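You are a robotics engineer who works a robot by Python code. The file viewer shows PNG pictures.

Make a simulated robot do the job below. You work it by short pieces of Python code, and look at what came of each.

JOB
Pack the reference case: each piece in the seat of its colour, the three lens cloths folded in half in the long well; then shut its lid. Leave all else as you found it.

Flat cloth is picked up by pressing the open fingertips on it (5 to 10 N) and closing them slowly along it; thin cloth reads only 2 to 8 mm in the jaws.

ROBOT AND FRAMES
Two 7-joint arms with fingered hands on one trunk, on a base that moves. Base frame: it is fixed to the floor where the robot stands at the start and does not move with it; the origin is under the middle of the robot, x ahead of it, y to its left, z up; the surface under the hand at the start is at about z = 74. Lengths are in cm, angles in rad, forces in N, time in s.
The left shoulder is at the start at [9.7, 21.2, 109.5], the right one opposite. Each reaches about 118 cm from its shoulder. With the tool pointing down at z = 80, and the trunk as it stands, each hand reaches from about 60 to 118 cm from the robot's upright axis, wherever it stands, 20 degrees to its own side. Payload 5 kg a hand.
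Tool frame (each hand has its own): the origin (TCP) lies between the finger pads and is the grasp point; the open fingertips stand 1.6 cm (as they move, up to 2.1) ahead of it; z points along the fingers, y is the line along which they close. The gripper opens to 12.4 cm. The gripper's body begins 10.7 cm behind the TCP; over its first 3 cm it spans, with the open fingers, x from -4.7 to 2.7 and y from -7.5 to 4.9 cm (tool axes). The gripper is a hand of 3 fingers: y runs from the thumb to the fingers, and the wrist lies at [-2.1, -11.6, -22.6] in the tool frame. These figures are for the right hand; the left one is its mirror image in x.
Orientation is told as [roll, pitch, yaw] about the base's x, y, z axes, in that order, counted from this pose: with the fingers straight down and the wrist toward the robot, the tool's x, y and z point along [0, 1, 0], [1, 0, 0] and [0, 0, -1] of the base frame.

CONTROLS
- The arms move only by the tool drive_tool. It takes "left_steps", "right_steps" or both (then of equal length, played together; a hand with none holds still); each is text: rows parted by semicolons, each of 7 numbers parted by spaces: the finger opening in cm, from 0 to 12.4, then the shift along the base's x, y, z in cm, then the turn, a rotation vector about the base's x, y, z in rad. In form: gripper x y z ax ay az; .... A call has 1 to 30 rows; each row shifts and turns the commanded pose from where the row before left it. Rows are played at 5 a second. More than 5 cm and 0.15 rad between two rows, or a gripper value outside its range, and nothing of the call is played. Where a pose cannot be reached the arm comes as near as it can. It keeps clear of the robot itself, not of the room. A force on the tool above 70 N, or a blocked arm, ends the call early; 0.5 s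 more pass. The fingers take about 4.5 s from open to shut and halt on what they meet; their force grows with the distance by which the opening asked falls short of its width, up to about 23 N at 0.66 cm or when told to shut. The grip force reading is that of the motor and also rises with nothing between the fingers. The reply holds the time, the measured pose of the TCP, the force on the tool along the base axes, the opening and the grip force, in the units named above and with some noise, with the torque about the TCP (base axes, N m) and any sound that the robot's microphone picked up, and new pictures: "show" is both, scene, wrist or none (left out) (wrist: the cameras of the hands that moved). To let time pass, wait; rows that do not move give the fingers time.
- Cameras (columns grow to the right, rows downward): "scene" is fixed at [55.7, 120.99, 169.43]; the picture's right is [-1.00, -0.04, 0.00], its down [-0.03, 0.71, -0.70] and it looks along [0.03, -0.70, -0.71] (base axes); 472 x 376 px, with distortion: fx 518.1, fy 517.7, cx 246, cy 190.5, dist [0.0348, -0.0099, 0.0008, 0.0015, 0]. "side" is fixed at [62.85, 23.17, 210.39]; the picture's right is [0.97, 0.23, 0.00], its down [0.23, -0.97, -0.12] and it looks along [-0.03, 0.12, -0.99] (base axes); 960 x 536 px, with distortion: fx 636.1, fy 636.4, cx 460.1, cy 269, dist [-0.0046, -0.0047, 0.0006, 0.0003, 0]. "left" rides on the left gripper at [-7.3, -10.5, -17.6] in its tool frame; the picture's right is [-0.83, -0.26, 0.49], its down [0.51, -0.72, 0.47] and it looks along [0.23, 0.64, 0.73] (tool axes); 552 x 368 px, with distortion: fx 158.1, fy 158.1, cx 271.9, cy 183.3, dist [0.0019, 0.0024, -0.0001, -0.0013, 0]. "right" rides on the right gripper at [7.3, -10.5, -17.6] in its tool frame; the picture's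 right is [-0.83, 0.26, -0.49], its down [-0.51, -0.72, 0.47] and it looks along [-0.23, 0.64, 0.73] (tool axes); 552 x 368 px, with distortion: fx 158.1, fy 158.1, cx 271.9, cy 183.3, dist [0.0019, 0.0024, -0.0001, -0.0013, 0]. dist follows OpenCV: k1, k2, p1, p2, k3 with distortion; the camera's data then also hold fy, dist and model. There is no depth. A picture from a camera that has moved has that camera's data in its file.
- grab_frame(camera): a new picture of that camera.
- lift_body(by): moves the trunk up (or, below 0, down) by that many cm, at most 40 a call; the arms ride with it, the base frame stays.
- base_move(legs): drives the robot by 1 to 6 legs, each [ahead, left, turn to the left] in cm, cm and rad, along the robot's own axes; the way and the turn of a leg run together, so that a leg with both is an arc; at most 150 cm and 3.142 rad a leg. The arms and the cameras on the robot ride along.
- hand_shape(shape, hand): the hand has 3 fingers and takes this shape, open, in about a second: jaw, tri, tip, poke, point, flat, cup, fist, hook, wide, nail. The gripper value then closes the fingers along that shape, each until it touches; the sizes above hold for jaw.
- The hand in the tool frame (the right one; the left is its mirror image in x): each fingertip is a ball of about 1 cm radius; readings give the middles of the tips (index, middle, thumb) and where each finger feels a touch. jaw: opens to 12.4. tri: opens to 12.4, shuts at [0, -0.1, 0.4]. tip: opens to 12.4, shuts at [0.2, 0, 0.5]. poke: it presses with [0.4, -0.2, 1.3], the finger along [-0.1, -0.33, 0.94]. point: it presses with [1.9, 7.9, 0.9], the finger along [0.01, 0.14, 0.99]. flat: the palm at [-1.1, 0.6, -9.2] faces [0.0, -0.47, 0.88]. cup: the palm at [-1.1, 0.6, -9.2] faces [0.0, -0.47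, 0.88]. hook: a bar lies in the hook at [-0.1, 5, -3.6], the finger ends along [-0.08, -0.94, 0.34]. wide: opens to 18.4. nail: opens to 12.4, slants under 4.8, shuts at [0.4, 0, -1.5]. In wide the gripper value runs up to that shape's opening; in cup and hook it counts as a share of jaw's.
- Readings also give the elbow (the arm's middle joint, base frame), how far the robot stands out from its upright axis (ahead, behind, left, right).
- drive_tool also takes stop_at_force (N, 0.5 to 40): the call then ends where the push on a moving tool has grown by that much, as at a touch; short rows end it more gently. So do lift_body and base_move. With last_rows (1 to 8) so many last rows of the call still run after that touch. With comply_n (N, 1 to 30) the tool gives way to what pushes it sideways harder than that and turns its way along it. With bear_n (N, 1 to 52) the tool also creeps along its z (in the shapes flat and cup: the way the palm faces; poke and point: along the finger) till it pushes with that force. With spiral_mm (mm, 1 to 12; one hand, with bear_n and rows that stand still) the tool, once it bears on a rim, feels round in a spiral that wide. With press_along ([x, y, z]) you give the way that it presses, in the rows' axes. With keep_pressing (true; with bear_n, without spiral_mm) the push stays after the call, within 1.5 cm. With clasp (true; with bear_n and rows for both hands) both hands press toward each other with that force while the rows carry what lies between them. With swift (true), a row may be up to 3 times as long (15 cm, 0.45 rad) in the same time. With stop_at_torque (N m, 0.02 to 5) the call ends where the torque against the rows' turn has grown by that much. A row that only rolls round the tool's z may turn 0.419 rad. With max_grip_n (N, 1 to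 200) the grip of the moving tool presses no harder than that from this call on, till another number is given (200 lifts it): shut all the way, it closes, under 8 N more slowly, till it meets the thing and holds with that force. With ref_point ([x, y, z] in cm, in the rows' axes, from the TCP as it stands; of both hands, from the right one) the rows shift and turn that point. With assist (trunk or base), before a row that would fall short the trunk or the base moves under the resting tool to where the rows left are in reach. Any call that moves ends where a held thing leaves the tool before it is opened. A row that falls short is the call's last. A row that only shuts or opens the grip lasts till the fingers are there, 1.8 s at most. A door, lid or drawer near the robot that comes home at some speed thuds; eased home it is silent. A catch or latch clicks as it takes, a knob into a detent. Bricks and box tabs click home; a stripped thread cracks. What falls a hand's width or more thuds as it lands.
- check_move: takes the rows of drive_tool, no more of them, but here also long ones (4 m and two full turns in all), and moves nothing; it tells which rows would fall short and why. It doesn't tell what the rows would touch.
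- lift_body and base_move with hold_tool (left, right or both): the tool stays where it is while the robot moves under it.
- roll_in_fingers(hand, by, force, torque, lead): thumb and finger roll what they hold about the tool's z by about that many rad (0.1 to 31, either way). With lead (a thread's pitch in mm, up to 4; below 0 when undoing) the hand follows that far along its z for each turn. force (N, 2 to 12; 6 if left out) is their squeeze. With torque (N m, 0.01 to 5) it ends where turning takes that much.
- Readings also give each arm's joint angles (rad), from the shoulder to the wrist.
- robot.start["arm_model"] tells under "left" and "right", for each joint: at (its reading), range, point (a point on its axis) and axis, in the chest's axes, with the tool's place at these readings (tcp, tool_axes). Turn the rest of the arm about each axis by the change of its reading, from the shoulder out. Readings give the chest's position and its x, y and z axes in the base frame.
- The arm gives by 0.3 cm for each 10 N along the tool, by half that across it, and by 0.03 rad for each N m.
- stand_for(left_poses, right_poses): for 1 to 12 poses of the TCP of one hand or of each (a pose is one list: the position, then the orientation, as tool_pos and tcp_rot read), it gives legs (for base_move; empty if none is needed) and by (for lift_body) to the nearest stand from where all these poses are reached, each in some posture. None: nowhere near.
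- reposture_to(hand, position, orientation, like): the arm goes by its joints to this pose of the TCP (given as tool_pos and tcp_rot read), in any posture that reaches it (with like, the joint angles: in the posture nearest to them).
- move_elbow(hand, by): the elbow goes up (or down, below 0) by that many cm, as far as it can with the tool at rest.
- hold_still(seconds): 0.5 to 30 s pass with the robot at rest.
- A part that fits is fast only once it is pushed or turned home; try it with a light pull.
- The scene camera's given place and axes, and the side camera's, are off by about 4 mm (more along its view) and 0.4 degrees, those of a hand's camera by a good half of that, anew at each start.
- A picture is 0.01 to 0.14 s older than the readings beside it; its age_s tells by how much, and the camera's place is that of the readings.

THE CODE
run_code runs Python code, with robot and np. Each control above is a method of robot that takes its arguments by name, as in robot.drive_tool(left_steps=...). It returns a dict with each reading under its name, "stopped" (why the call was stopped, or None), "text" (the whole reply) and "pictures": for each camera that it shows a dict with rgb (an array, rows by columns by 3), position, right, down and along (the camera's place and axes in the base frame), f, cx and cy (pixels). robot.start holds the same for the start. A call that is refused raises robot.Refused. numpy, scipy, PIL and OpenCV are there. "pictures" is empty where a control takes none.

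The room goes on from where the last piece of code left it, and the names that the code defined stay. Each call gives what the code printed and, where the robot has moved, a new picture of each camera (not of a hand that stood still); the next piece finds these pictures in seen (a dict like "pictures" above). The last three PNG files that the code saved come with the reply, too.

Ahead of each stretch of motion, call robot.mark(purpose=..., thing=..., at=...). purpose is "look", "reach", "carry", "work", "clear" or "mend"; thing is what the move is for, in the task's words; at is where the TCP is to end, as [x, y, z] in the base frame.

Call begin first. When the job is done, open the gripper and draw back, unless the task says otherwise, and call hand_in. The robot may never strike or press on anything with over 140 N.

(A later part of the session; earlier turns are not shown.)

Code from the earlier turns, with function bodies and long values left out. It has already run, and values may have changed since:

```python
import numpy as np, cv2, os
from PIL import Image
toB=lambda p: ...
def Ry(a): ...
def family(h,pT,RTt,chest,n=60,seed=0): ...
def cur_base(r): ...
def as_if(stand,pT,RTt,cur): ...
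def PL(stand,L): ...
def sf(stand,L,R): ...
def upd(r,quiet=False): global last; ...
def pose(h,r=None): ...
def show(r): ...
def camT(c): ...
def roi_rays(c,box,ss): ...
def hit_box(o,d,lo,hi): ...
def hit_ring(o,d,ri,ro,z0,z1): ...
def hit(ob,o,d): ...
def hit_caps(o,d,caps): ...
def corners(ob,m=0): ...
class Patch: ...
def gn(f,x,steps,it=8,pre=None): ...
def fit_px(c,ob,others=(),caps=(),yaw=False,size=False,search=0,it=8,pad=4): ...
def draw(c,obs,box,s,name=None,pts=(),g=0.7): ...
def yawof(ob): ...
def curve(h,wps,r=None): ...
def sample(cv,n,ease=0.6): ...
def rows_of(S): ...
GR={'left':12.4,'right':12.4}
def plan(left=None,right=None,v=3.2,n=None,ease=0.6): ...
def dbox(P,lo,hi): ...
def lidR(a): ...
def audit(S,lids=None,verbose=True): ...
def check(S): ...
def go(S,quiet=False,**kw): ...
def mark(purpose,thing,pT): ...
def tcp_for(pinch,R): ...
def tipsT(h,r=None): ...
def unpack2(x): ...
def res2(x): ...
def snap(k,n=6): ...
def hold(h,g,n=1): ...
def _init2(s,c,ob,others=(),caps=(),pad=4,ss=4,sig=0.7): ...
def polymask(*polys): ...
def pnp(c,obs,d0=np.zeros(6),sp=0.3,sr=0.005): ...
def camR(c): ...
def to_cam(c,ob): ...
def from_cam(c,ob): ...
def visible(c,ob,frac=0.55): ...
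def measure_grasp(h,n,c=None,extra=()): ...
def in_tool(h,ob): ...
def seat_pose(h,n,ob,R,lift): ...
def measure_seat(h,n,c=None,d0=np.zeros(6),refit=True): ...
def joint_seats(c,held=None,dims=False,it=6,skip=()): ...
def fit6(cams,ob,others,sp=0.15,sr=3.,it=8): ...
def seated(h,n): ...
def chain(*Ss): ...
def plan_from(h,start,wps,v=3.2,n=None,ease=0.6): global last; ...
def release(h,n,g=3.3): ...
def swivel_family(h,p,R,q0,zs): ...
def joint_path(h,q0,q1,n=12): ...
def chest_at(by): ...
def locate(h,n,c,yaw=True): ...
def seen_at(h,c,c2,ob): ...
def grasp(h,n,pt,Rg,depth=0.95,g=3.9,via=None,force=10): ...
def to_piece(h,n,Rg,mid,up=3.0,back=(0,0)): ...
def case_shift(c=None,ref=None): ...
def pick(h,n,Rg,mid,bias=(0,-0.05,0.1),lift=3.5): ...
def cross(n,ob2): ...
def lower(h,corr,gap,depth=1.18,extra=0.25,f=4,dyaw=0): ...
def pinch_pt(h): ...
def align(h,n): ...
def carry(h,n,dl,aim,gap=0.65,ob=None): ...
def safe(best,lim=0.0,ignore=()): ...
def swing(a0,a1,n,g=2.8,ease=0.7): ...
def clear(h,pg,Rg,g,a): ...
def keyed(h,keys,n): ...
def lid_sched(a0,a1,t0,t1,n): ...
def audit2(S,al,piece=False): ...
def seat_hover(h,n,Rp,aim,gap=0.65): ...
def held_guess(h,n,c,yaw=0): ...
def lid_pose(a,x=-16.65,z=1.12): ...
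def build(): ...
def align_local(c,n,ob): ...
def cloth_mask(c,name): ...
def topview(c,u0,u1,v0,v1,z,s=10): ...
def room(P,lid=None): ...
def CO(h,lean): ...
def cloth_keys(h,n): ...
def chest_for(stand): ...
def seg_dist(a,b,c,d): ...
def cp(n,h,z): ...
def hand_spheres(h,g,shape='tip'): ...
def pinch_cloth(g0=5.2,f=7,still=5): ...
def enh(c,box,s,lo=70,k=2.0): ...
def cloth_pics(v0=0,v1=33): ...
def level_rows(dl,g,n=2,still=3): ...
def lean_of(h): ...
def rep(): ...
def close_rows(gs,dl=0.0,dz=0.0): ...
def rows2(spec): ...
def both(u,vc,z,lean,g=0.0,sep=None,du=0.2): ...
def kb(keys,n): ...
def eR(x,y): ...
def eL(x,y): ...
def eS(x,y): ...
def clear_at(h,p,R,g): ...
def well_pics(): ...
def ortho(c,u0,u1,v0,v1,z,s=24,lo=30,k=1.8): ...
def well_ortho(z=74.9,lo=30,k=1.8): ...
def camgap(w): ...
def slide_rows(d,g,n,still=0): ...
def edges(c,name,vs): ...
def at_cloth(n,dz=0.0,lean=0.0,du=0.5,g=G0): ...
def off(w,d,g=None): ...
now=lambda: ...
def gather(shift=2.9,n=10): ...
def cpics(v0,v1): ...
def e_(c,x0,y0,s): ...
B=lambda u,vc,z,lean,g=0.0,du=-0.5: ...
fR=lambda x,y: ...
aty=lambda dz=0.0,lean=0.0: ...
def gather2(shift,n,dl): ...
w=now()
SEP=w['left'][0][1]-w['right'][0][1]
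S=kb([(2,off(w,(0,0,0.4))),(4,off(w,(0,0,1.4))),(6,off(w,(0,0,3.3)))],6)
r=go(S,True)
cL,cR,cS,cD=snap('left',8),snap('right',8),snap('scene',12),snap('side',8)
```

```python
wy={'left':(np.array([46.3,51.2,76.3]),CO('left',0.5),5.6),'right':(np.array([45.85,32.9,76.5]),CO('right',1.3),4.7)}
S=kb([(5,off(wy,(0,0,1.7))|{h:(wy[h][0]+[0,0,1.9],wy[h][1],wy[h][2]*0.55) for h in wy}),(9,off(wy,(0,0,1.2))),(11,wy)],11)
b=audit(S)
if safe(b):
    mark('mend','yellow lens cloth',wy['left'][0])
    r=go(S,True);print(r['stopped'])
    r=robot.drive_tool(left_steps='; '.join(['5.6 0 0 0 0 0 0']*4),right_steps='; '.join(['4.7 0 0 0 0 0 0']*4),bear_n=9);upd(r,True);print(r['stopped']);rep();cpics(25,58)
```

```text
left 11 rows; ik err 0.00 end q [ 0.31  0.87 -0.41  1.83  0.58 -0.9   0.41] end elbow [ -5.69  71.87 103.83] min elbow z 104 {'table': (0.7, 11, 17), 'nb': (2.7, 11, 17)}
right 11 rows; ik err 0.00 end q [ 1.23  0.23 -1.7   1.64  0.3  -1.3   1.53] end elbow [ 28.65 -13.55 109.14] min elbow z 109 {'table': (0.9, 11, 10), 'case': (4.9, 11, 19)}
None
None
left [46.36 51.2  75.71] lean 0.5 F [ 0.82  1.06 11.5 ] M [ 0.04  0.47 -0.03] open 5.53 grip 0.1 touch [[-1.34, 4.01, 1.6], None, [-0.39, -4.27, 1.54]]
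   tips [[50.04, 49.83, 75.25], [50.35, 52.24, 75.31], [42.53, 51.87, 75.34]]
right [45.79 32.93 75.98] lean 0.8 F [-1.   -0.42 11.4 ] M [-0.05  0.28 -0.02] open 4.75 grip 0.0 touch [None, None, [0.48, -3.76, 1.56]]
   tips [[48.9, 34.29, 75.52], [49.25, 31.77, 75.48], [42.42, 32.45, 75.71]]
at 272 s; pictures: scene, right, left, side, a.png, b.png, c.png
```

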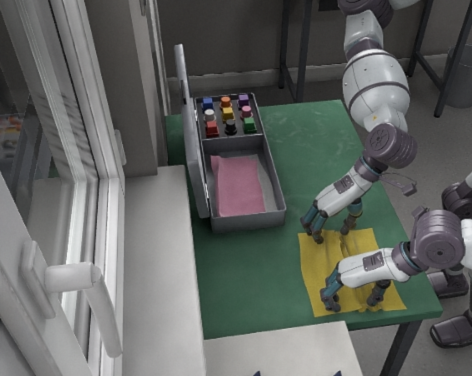

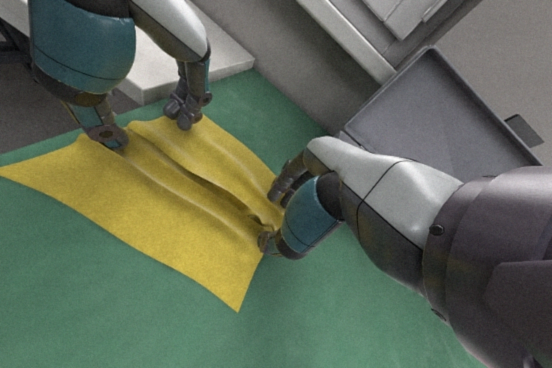

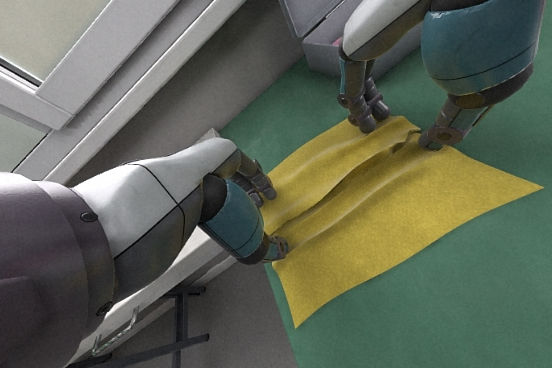

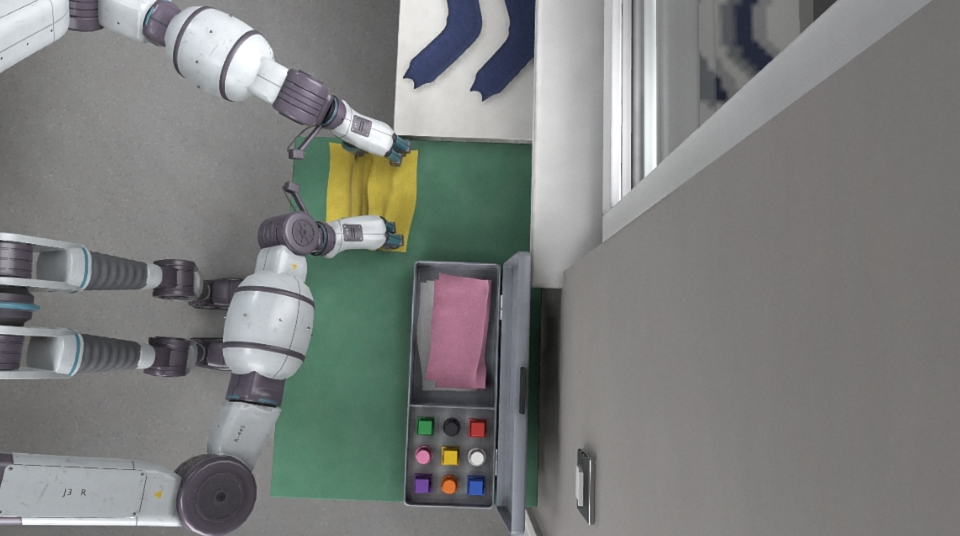

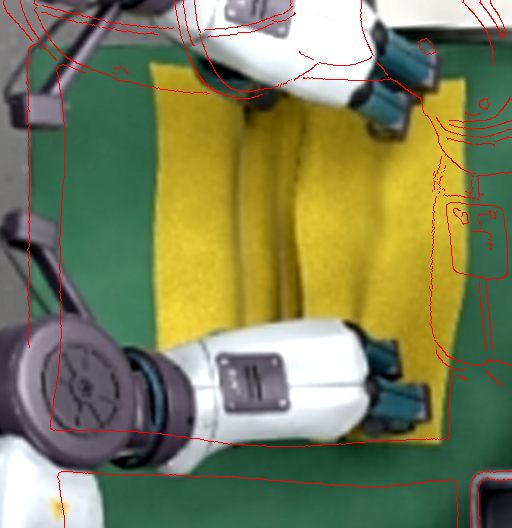

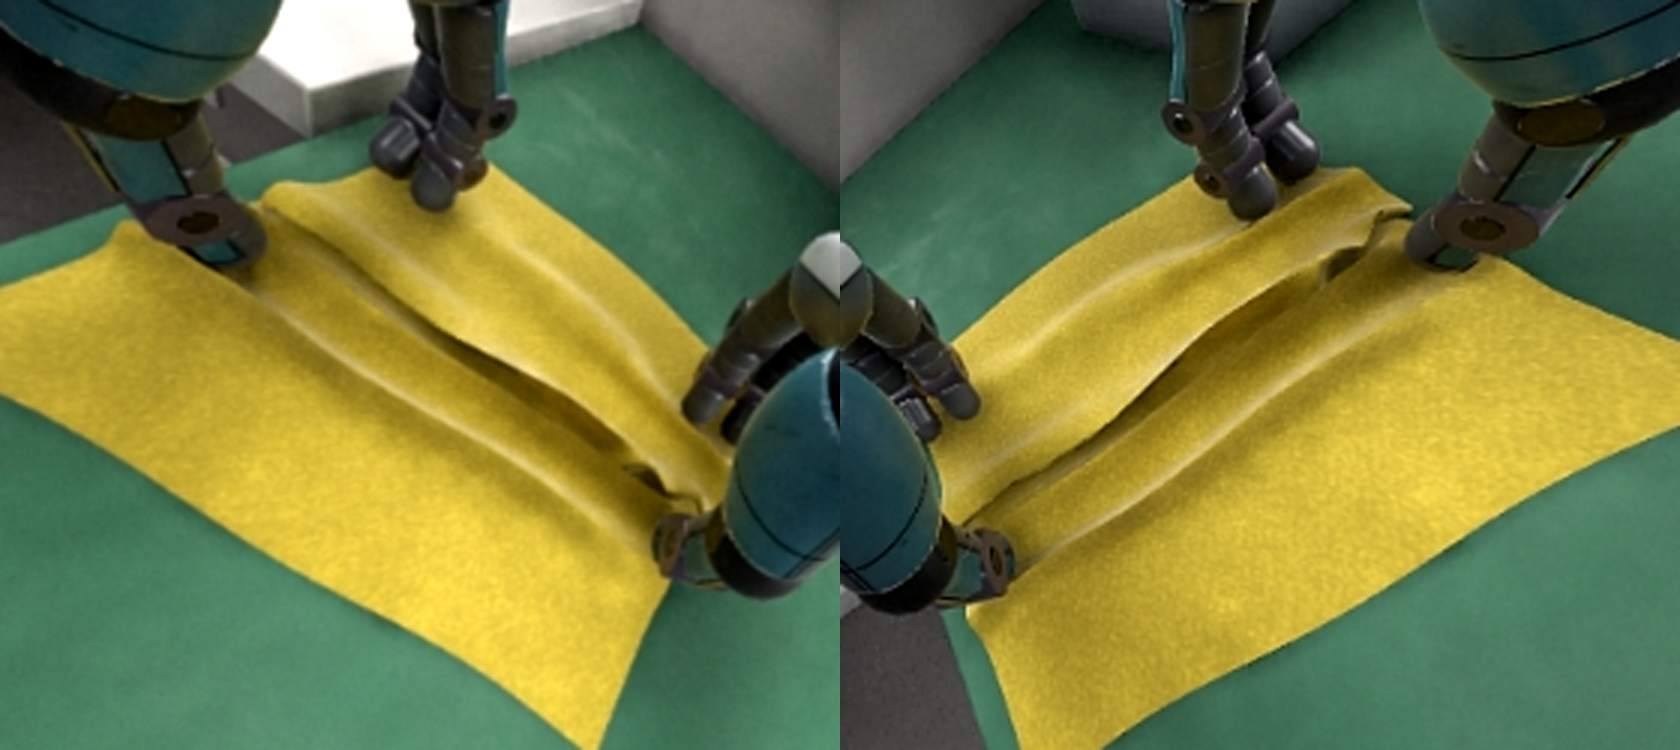

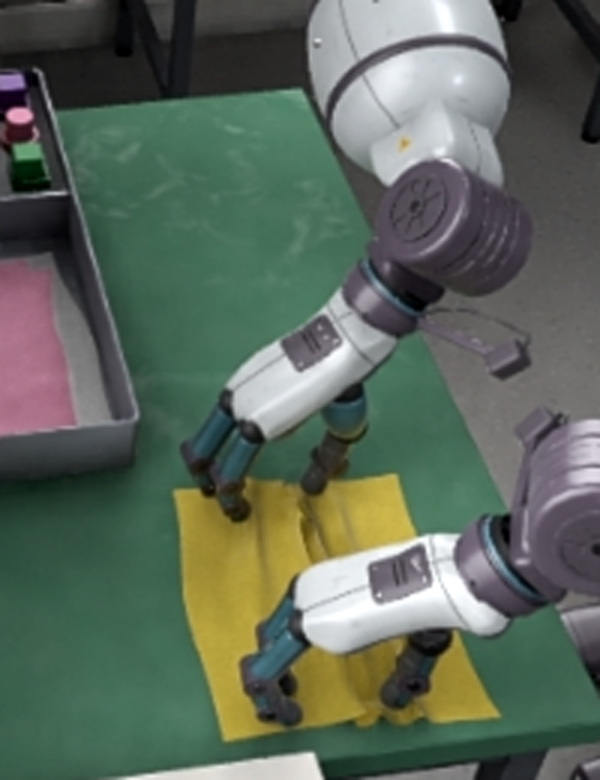

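```python
r=robot.drive_tool(left_steps=level_rows(-0.9,5.6,1,2),right_steps=level_rows(-0.9,4.7,1,2),bear_n=9);upd(r,True);print(r['stopped']);rep()
```

```text
None
left [46.39 51.2  75.7 ] lean 0.2 F [1.05 1.22 7.5 ] M [-0.02 -0.04  0.01] open 5.62 grip 0.1 touch [[-1.42, 3.96, 1.65], None, [-0.45, -4.36, 1.64]]
   tips [[50.01, 49.8, 75.28], [50.37, 52.23, 75.27], [42.56, 51.72, 75.31]]
right [45.87 32.94 75.99] lean 0.4 F [0.02 0.1  7.7 ] M [-0.01  0.12  0.  ] open 4.75 grip 0.1 touch [None, None, [0.48, -3.76, 1.56]]
   tips [[48.98, 34.3, 75.51], [49.39, 31.82, 75.65], [42.5, 32.51, 75.48]]
at 273 s; pictures: scene, side
```

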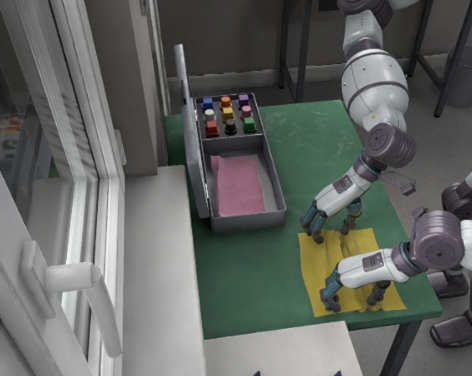

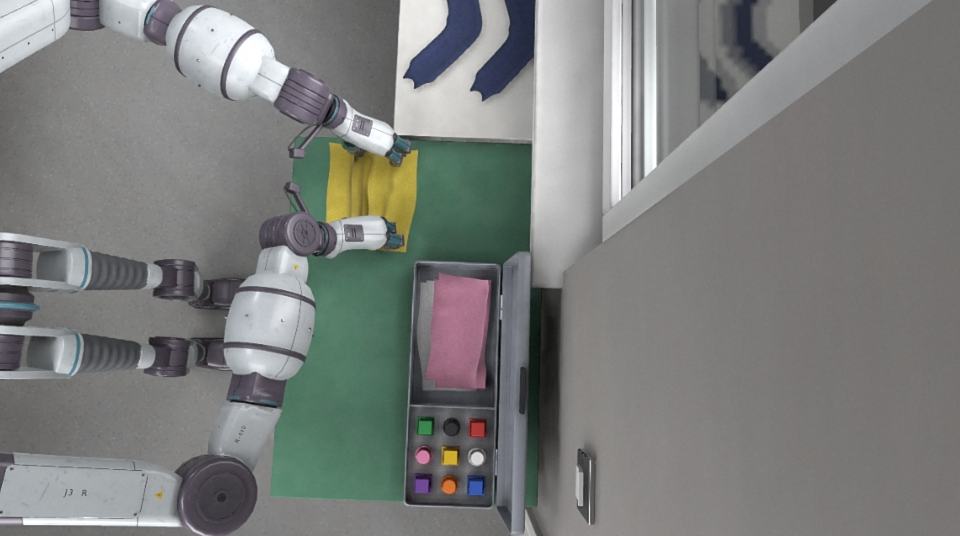

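```python
def spread_rows(g0,g1,n,dl=0.0):
    dp=toB(np.array([-(g1-g0)/2/n,0,0.0]));rv=toB(np.array([0,-np.radians(dl),0]))
    return '; '.join('%.2f %.3f %.3f 0 %.4f %.4f 0'%(g0+(g1-g0)*(i+1)/n,dp[0],dp[1],rv[0]*(i==0),rv[1]*(i==0)) for i in range(n))
r=robot.drive_tool(left_steps=spread_rows(5.6,8.4,8),right_steps=spread_rows(4.7,7.9,8,-0.3),bear_n=9);GR.update(left=8.4,right=7.9);upd(r,True);print(r['stopped']);rep();cpics(25,58)
Image.fromarray(enh(snap('scene',8),(290,190,440,325),6,15,1.3)).save('c.png')
```

```text
None
left [44.99 51.26 75.64] lean 0.5 F [0.54 1.22 8.4 ] M [ 0.09 -0.22  0.15] open 8.59 grip 0.2 touch [None, [1.06, 5.28, 1.68], [-0.54, -6.05, 1.59]]
   tips [[50.02, 49.78, 75.18], [50.54, 52.11, 75.15], [39.76, 51.96, 75.19]]
right [44.22 32.81 75.94] lean 0.8 F [-3.21 -2.33  9.2 ] M [-0.12 -0.39 -0.25] open 8.42 grip 6.6 touch [[1.34, 5.52, 1.64], None, [0.66, -5.95, 1.47]]
   tips [[49.1, 34.27, 75.39], [49.44, 32.07, 75.6], [39.0, 32.06, 75.47]]
at 275 s; pictures: scene, right, left, side, a.png, b.png, c.png
```

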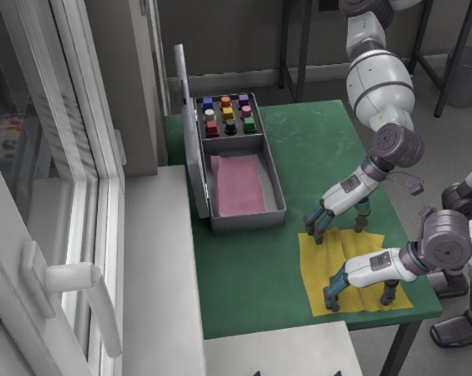

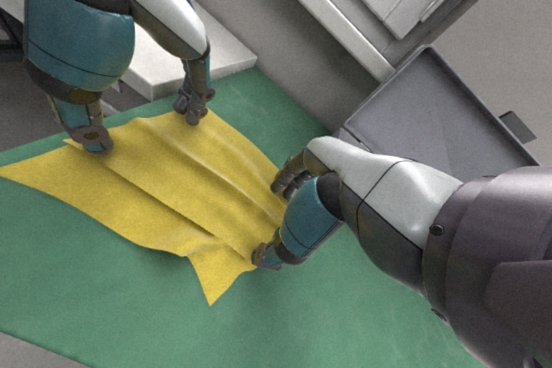

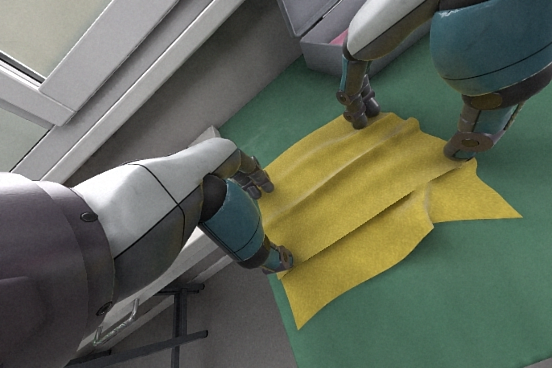

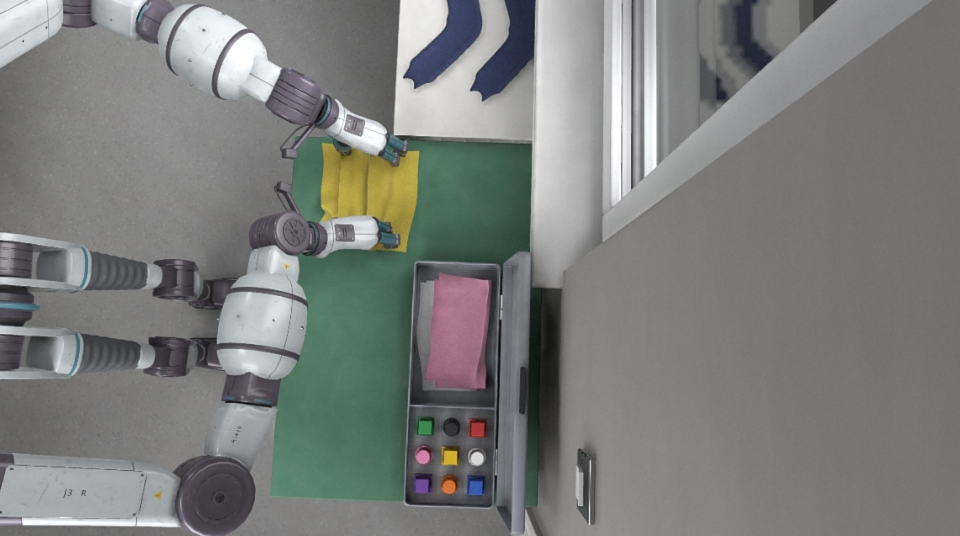

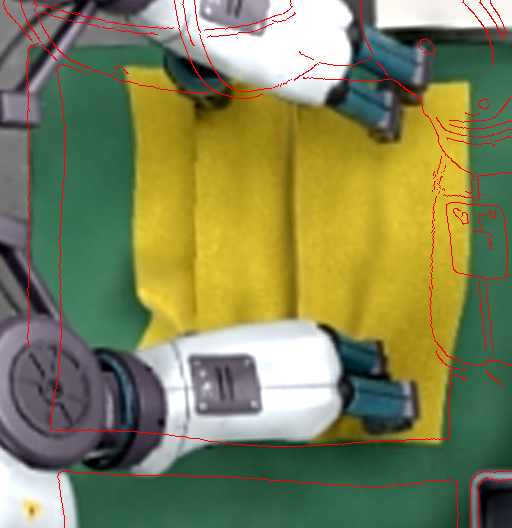

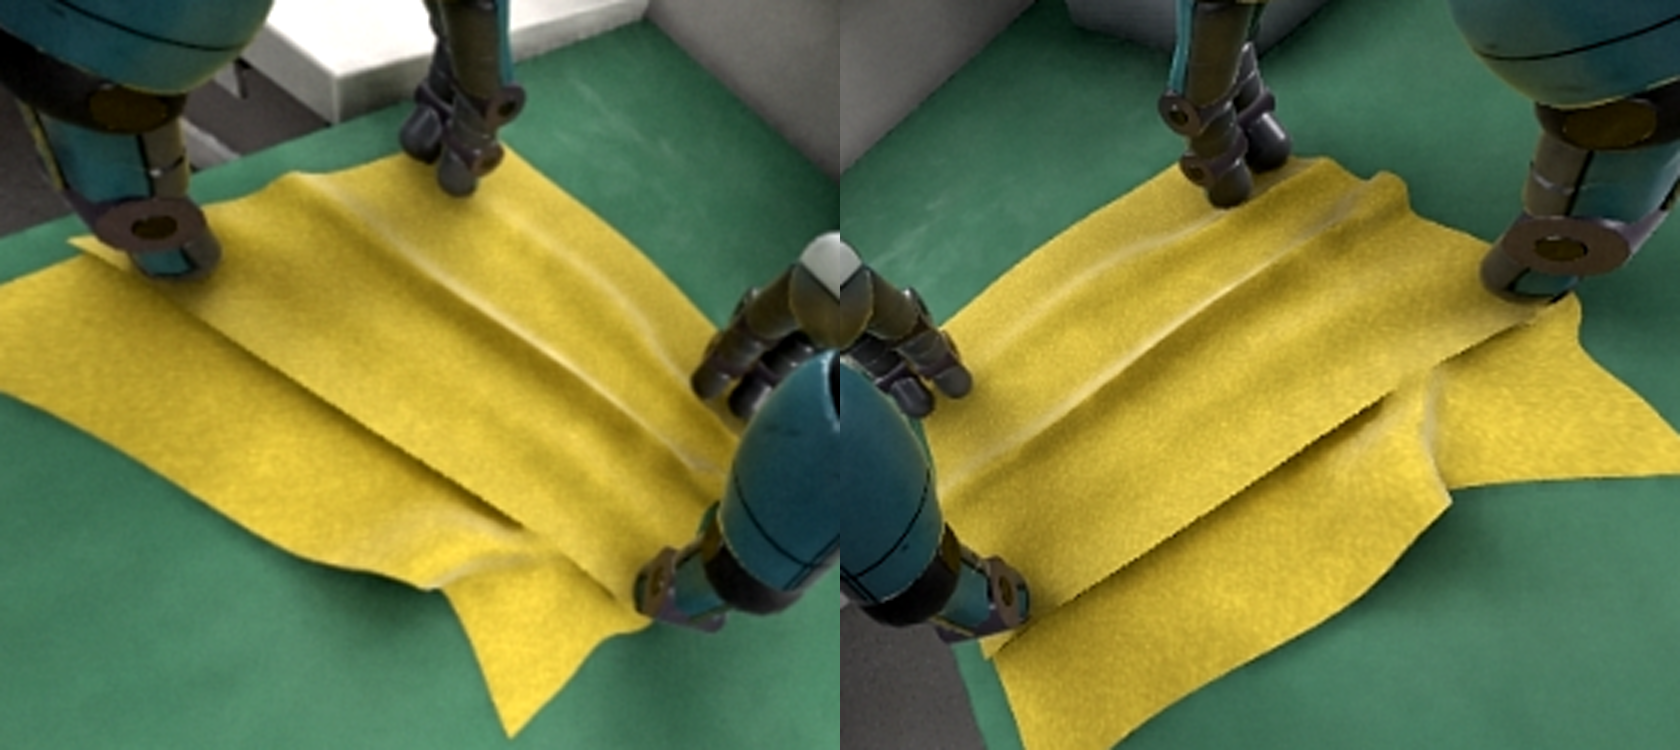

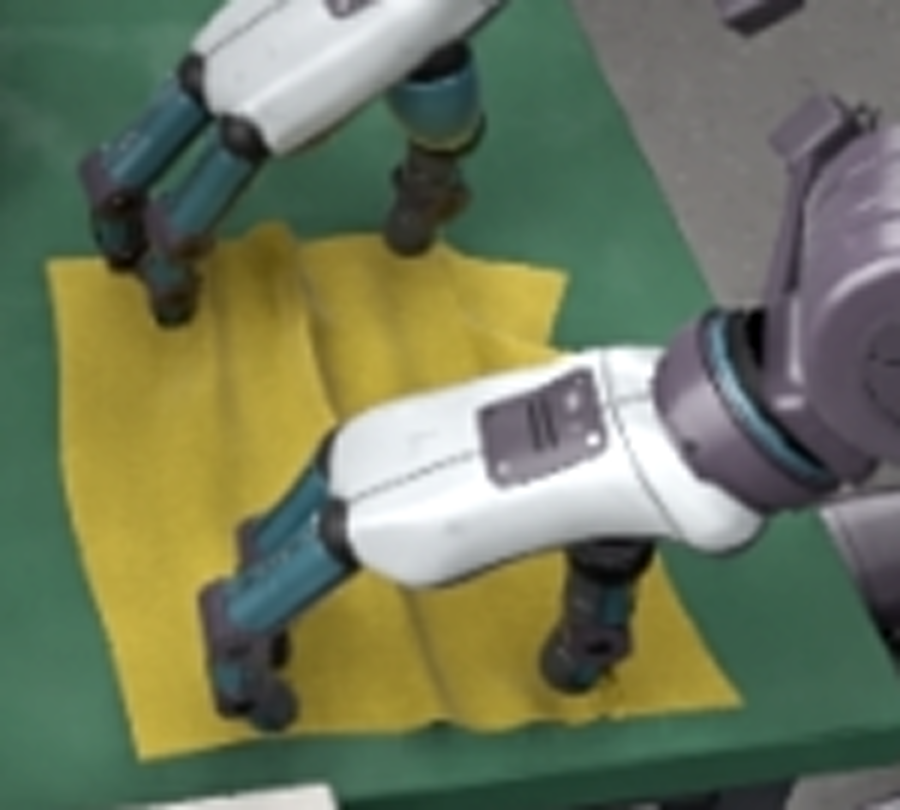

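```python
cL,cR,cS,cD=snap('left',8),snap('right',8),snap('scene',12),snap('side',8)
Image.fromarray(np.hstack([ortho(c,31,57,28,56,74.4,22,40,1.3) for c in (cL,cR,cD)])).save('a.png')
Image.fromarray(enh(cS,(295,215,420,325),9,40,1.5)).save('b.png')
Image.fromarray(np.hstack([enh(cR,(90,90,200,180),7,40,1.4),enh(cL,(350,95,460,185),7,30,1.6)])).save('c.png')
```

```text
at 275 s; pictures: a.png, b.png, c.png
```

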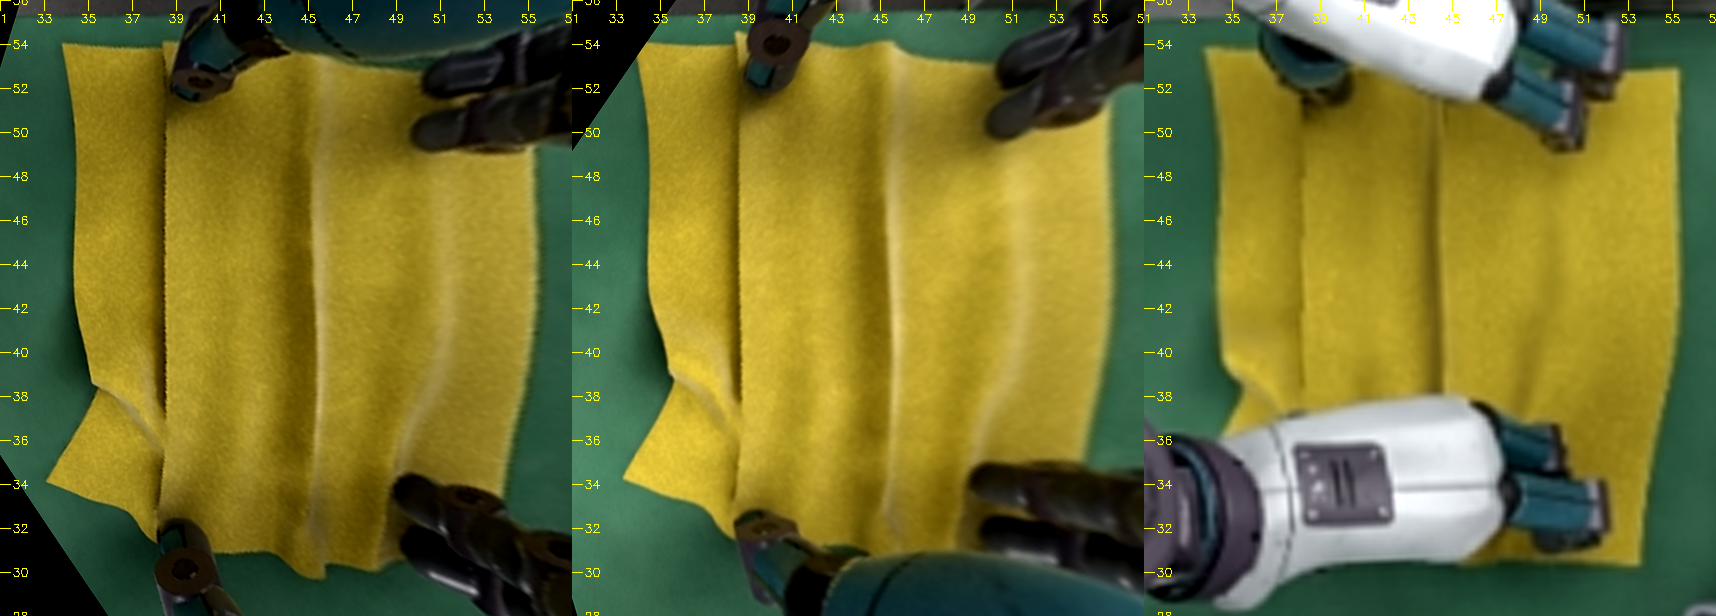

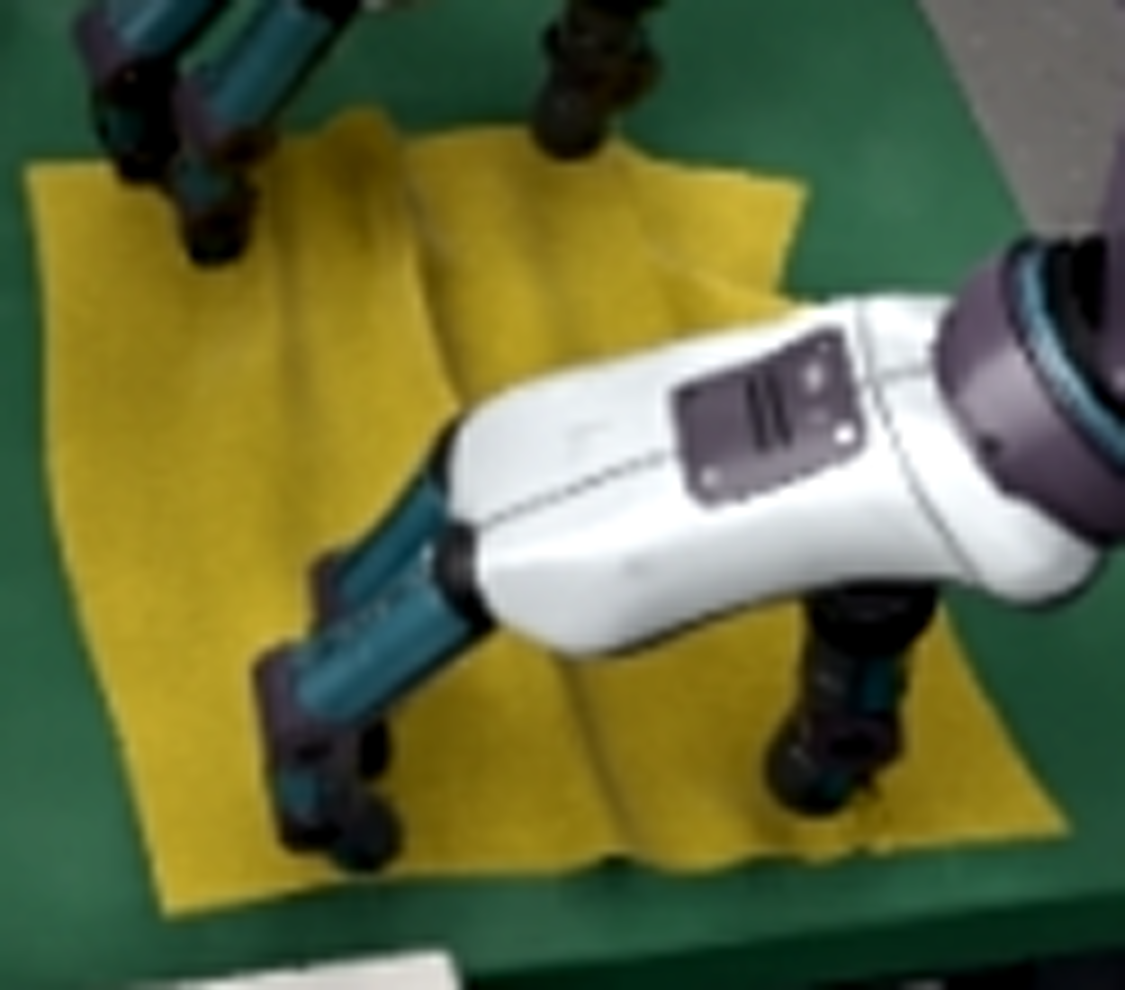

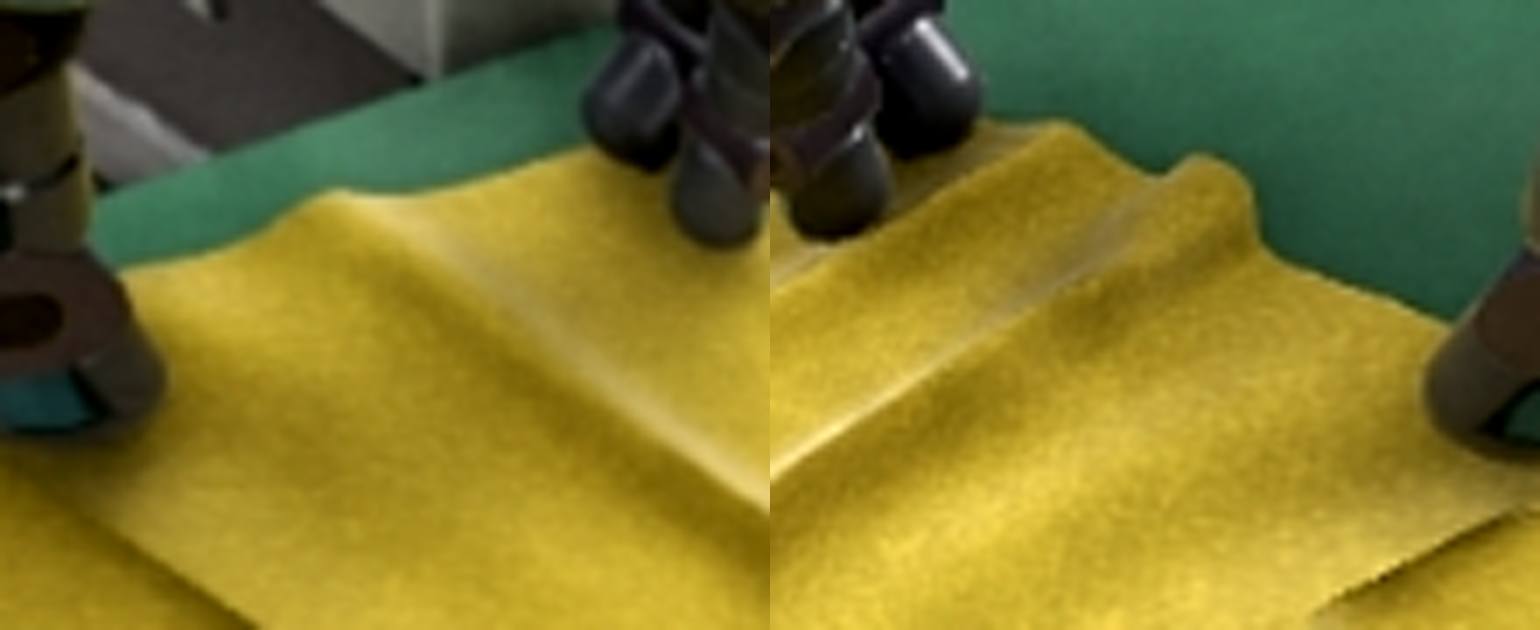

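```python
w=now()
tg={'left':np.array([44.0,51.1,76.35]),'right':np.array([43.6,32.7,76.6])};dl={'left':0.1,'right':0.25}
S={}
for h in w:
    p,R,g=w[h];R1=Ry(-dl[h])@R
    S[h]=keyed(h,[(2,p+[0,0,1.7],R,g-0.3),(11,tg[h]+[0,0,1.3],R1,2.8),(14,tg[h],R1,2.8)],14)
b=audit(S)
if safe(b):
    mark('mend','yellow lens cloth',tg['left'])
    r=go(S,True);print(r['stopped']);rep()
    st='; '.join(['2.8 0 0 0 0 0 0']*4)
    r=robot.drive_tool(left_steps=st,right_steps=st,bear_n=7);upd(r,True);print(r['stopped']);rep();cpics(25,58)
    Image.fromarray(enh(snap('scene',8),(290,190,440,325),6,15,1.3)).save('c.png')
```

```text
left 14 rows; ik err 0.00 end q [ 0.25  0.89 -0.38  1.88  0.56 -0.89  0.44] end elbow [ -7.65  72.5  104.37] min elbow z 104 {'table': (0.0, 0, 17), 'nb': (2.6, 0, 18)}
right 14 rows; ik err 0.00 end q [ 1.2   0.24 -1.68  1.69  0.28 -1.34  1.54] end elbow [ 27.69 -14.11 108.12] min elbow z 108 {'table': (0.3, 0, 10), 'case': (5.3, 0, 19)}
stopped in row 2 (left hand): the held thing left the tool; the commanded pose is now the measured one
left [44.96 51.15 76.94] lean -0.3 F [ 0.14 -0.33 -0.1 ] M [0.04 0.03 0.01] open 8.09 grip 0.1 touch [None, [1.06, 5.28, 1.68], [-0.54, -6.05, 1.59]]
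   tips [[49.79, 49.63, 76.44], [50.1, 51.93, 76.43], [39.93, 51.87, 76.59]]
right [44.28 32.86 77.26] lean 0.2 F [0.22 0.06 0.  ] M [-0.02  0.05 -0.01] open 7.47 grip 0.1 touch [[1.34, 5.52, 1.64], None, [0.66, -5.95, 1.47]]
   tips [[48.82, 34.31, 76.75], [49.14, 31.95, 76.8], [39.57, 32.15, 76.91]]
None
left [44.92 51.14 75.96] lean -0.4 F [ 0.47 -0.19  0.  ] M [0.02 0.08 0.  ] open 2.89 grip 0.0 touch [None, [1.06, 5.28, 1.68], [-0.54, -6.05, 1.59]]
   tips [[47.23, 49.94, 75.35], [47.52, 52.23, 75.43], [42.37, 51.46, 75.67]]
right [44.31 32.89 76.12] lean 0.0 F [-0.55  0.31  0.6 ] M [-0.06 -0.04 -0.04] open 2.99 grip 0.0 touch [[1.34, 5.52, 1.64], None, [0.66, -5.95, 1.47]]
   tips [[46.47, 34.02, 75.63], [46.92, 31.65, 75.67], [41.86, 32.55, 75.77]]
at 278 s; pictures: scene, right, left, side, a.png, b.png, c.png
```

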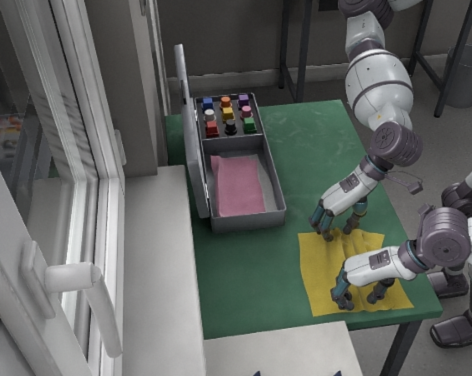

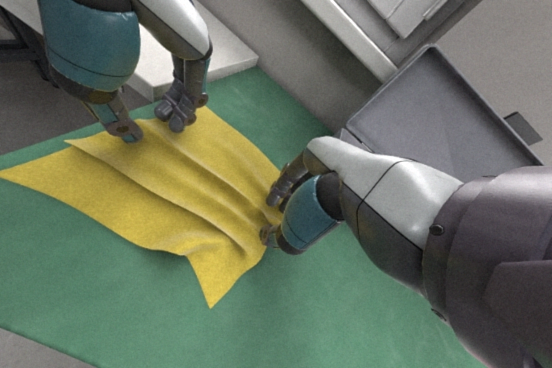

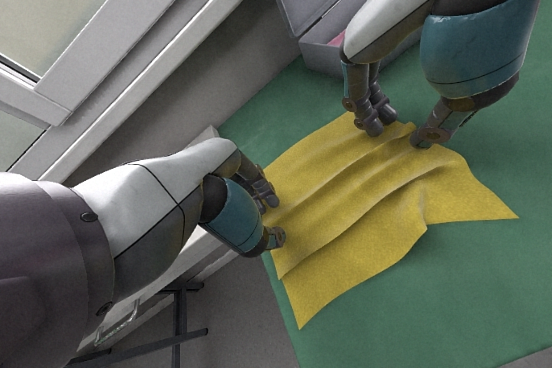

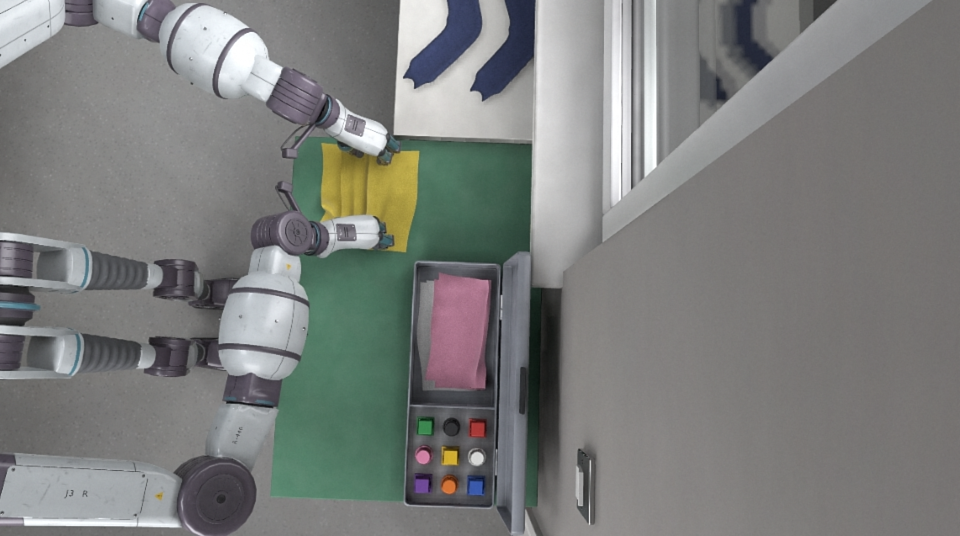

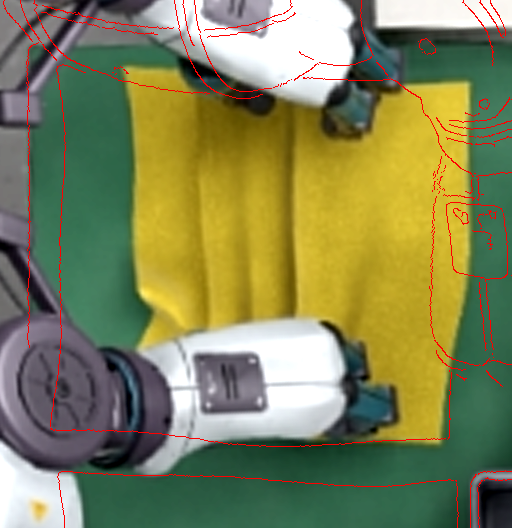

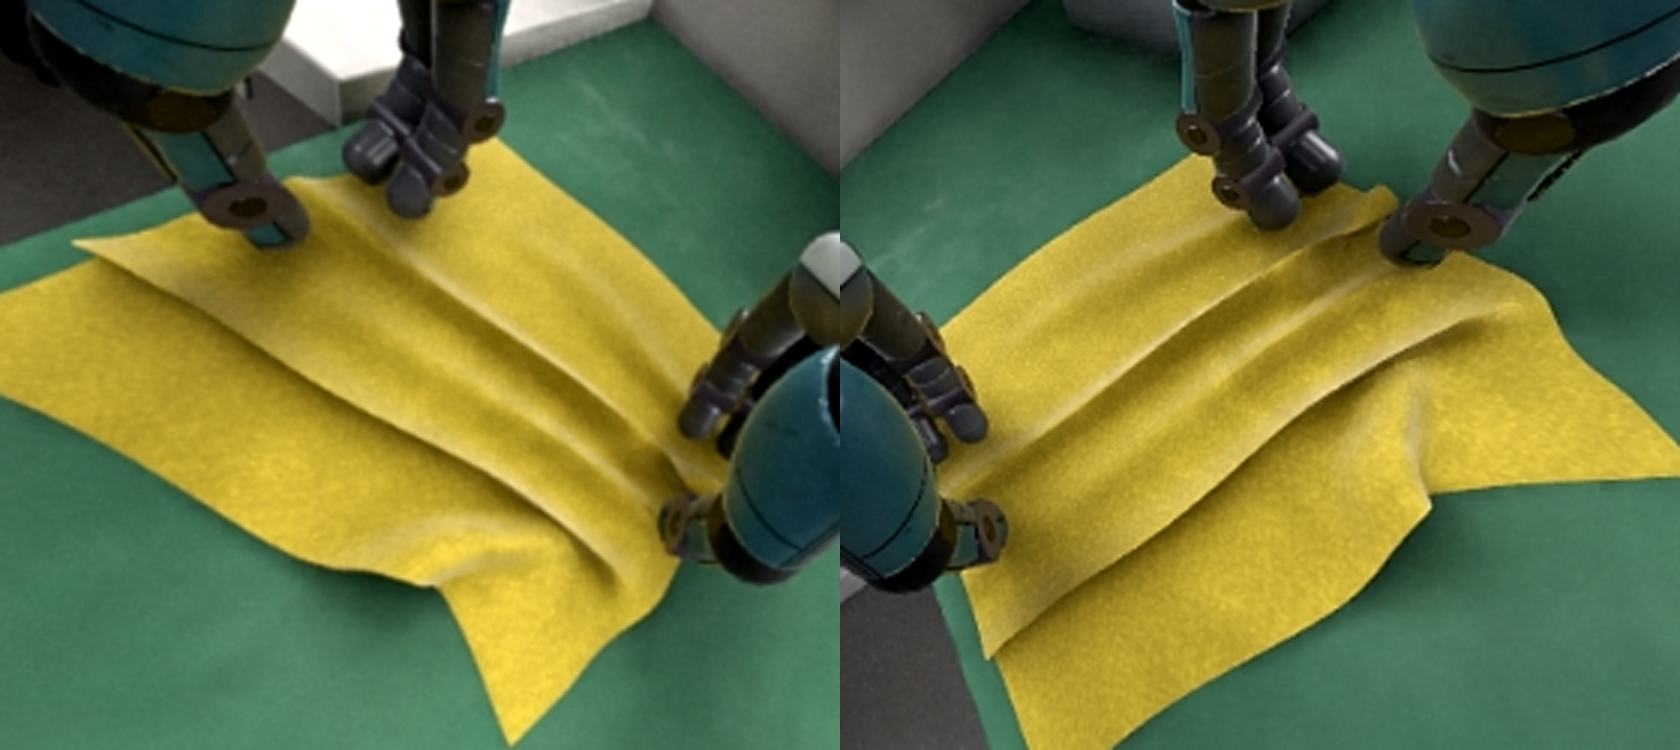

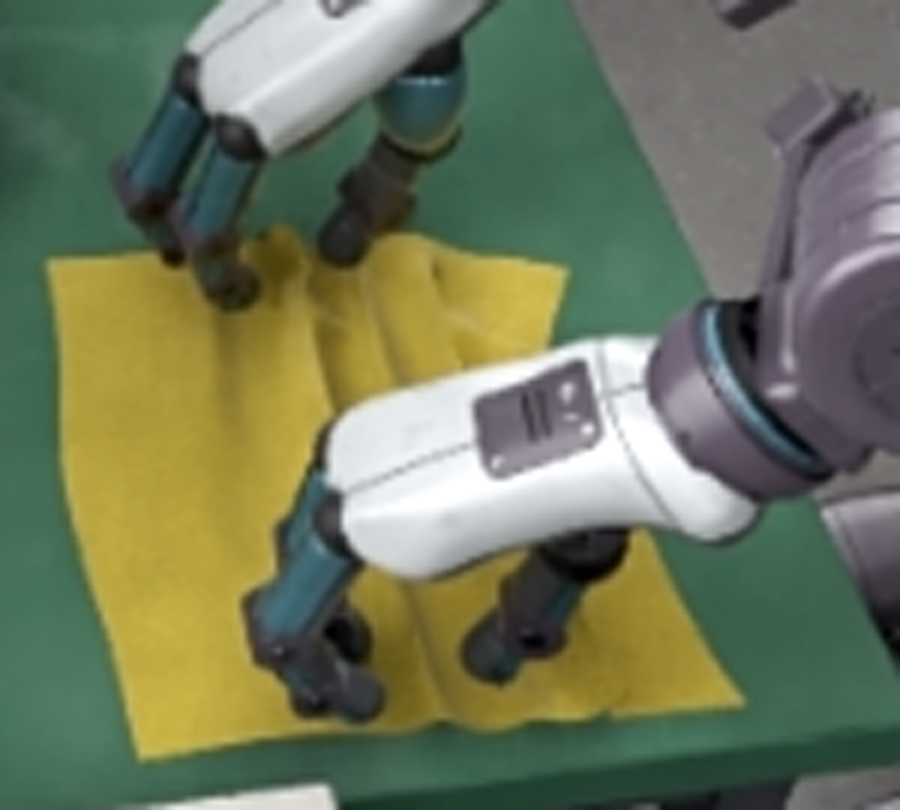

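```python
def adj(d,dl,g,n=2,still=0):
    dp=toB(np.array(d,float))/n;rv=toB(np.array([0,-np.radians(dl),0]))/n
    return '; '.join(['%.2f %.3f %.3f %.3f %.4f %.4f 0'%(g,*dp,rv[0],rv[1])]*n+['%.2f 0 0 0 0 0 0'%g]*still)
GR.update(left=2.8,right=2.8)
r=robot.drive_tool(left_steps=adj((-0.8,0,0.05),0.5,2.8),right_steps=adj((-0.6,-0.1,0.1),0.6,2.8));upd(r,True);print(r['stopped'])
st='; '.join(['2.8 0 0 0 0 0 0']*4)
if not r['stopped']:
    r=robot.drive_tool(left_steps=st,right_steps=st,bear_n=7);upd(r,True);print(r['stopped'])
rep();cpics(25,58)
```

```text
None
None
left [44.23 51.13 75.72] lean 0.3 F [ 0.8  -0.05  8.6 ] M [-0.07  0.02  0.03] open 2.91 grip 0.1 touch [None, None, [-0.48, -2.86, 1.56]]
   tips [[46.4, 49.88, 75.2], [46.84, 52.22, 75.22], [41.69, 51.45, 75.4]]
right [43.73 32.77 75.92] lean 0.9 F [ 0.04 -0.31  7.7 ] M [ 0.03 -0.1  -0.06] open 2.6 grip 2.0 touch [[1.33, 2.25, 1.58], None, [0.46, -2.36, 1.5]]
   tips [[45.77, 33.87, 75.57], [46.0, 31.47, 75.55], [41.78, 32.61, 75.79]]
at 280 s; pictures: scene, right, left, side, a.png, b.png, c.png
```

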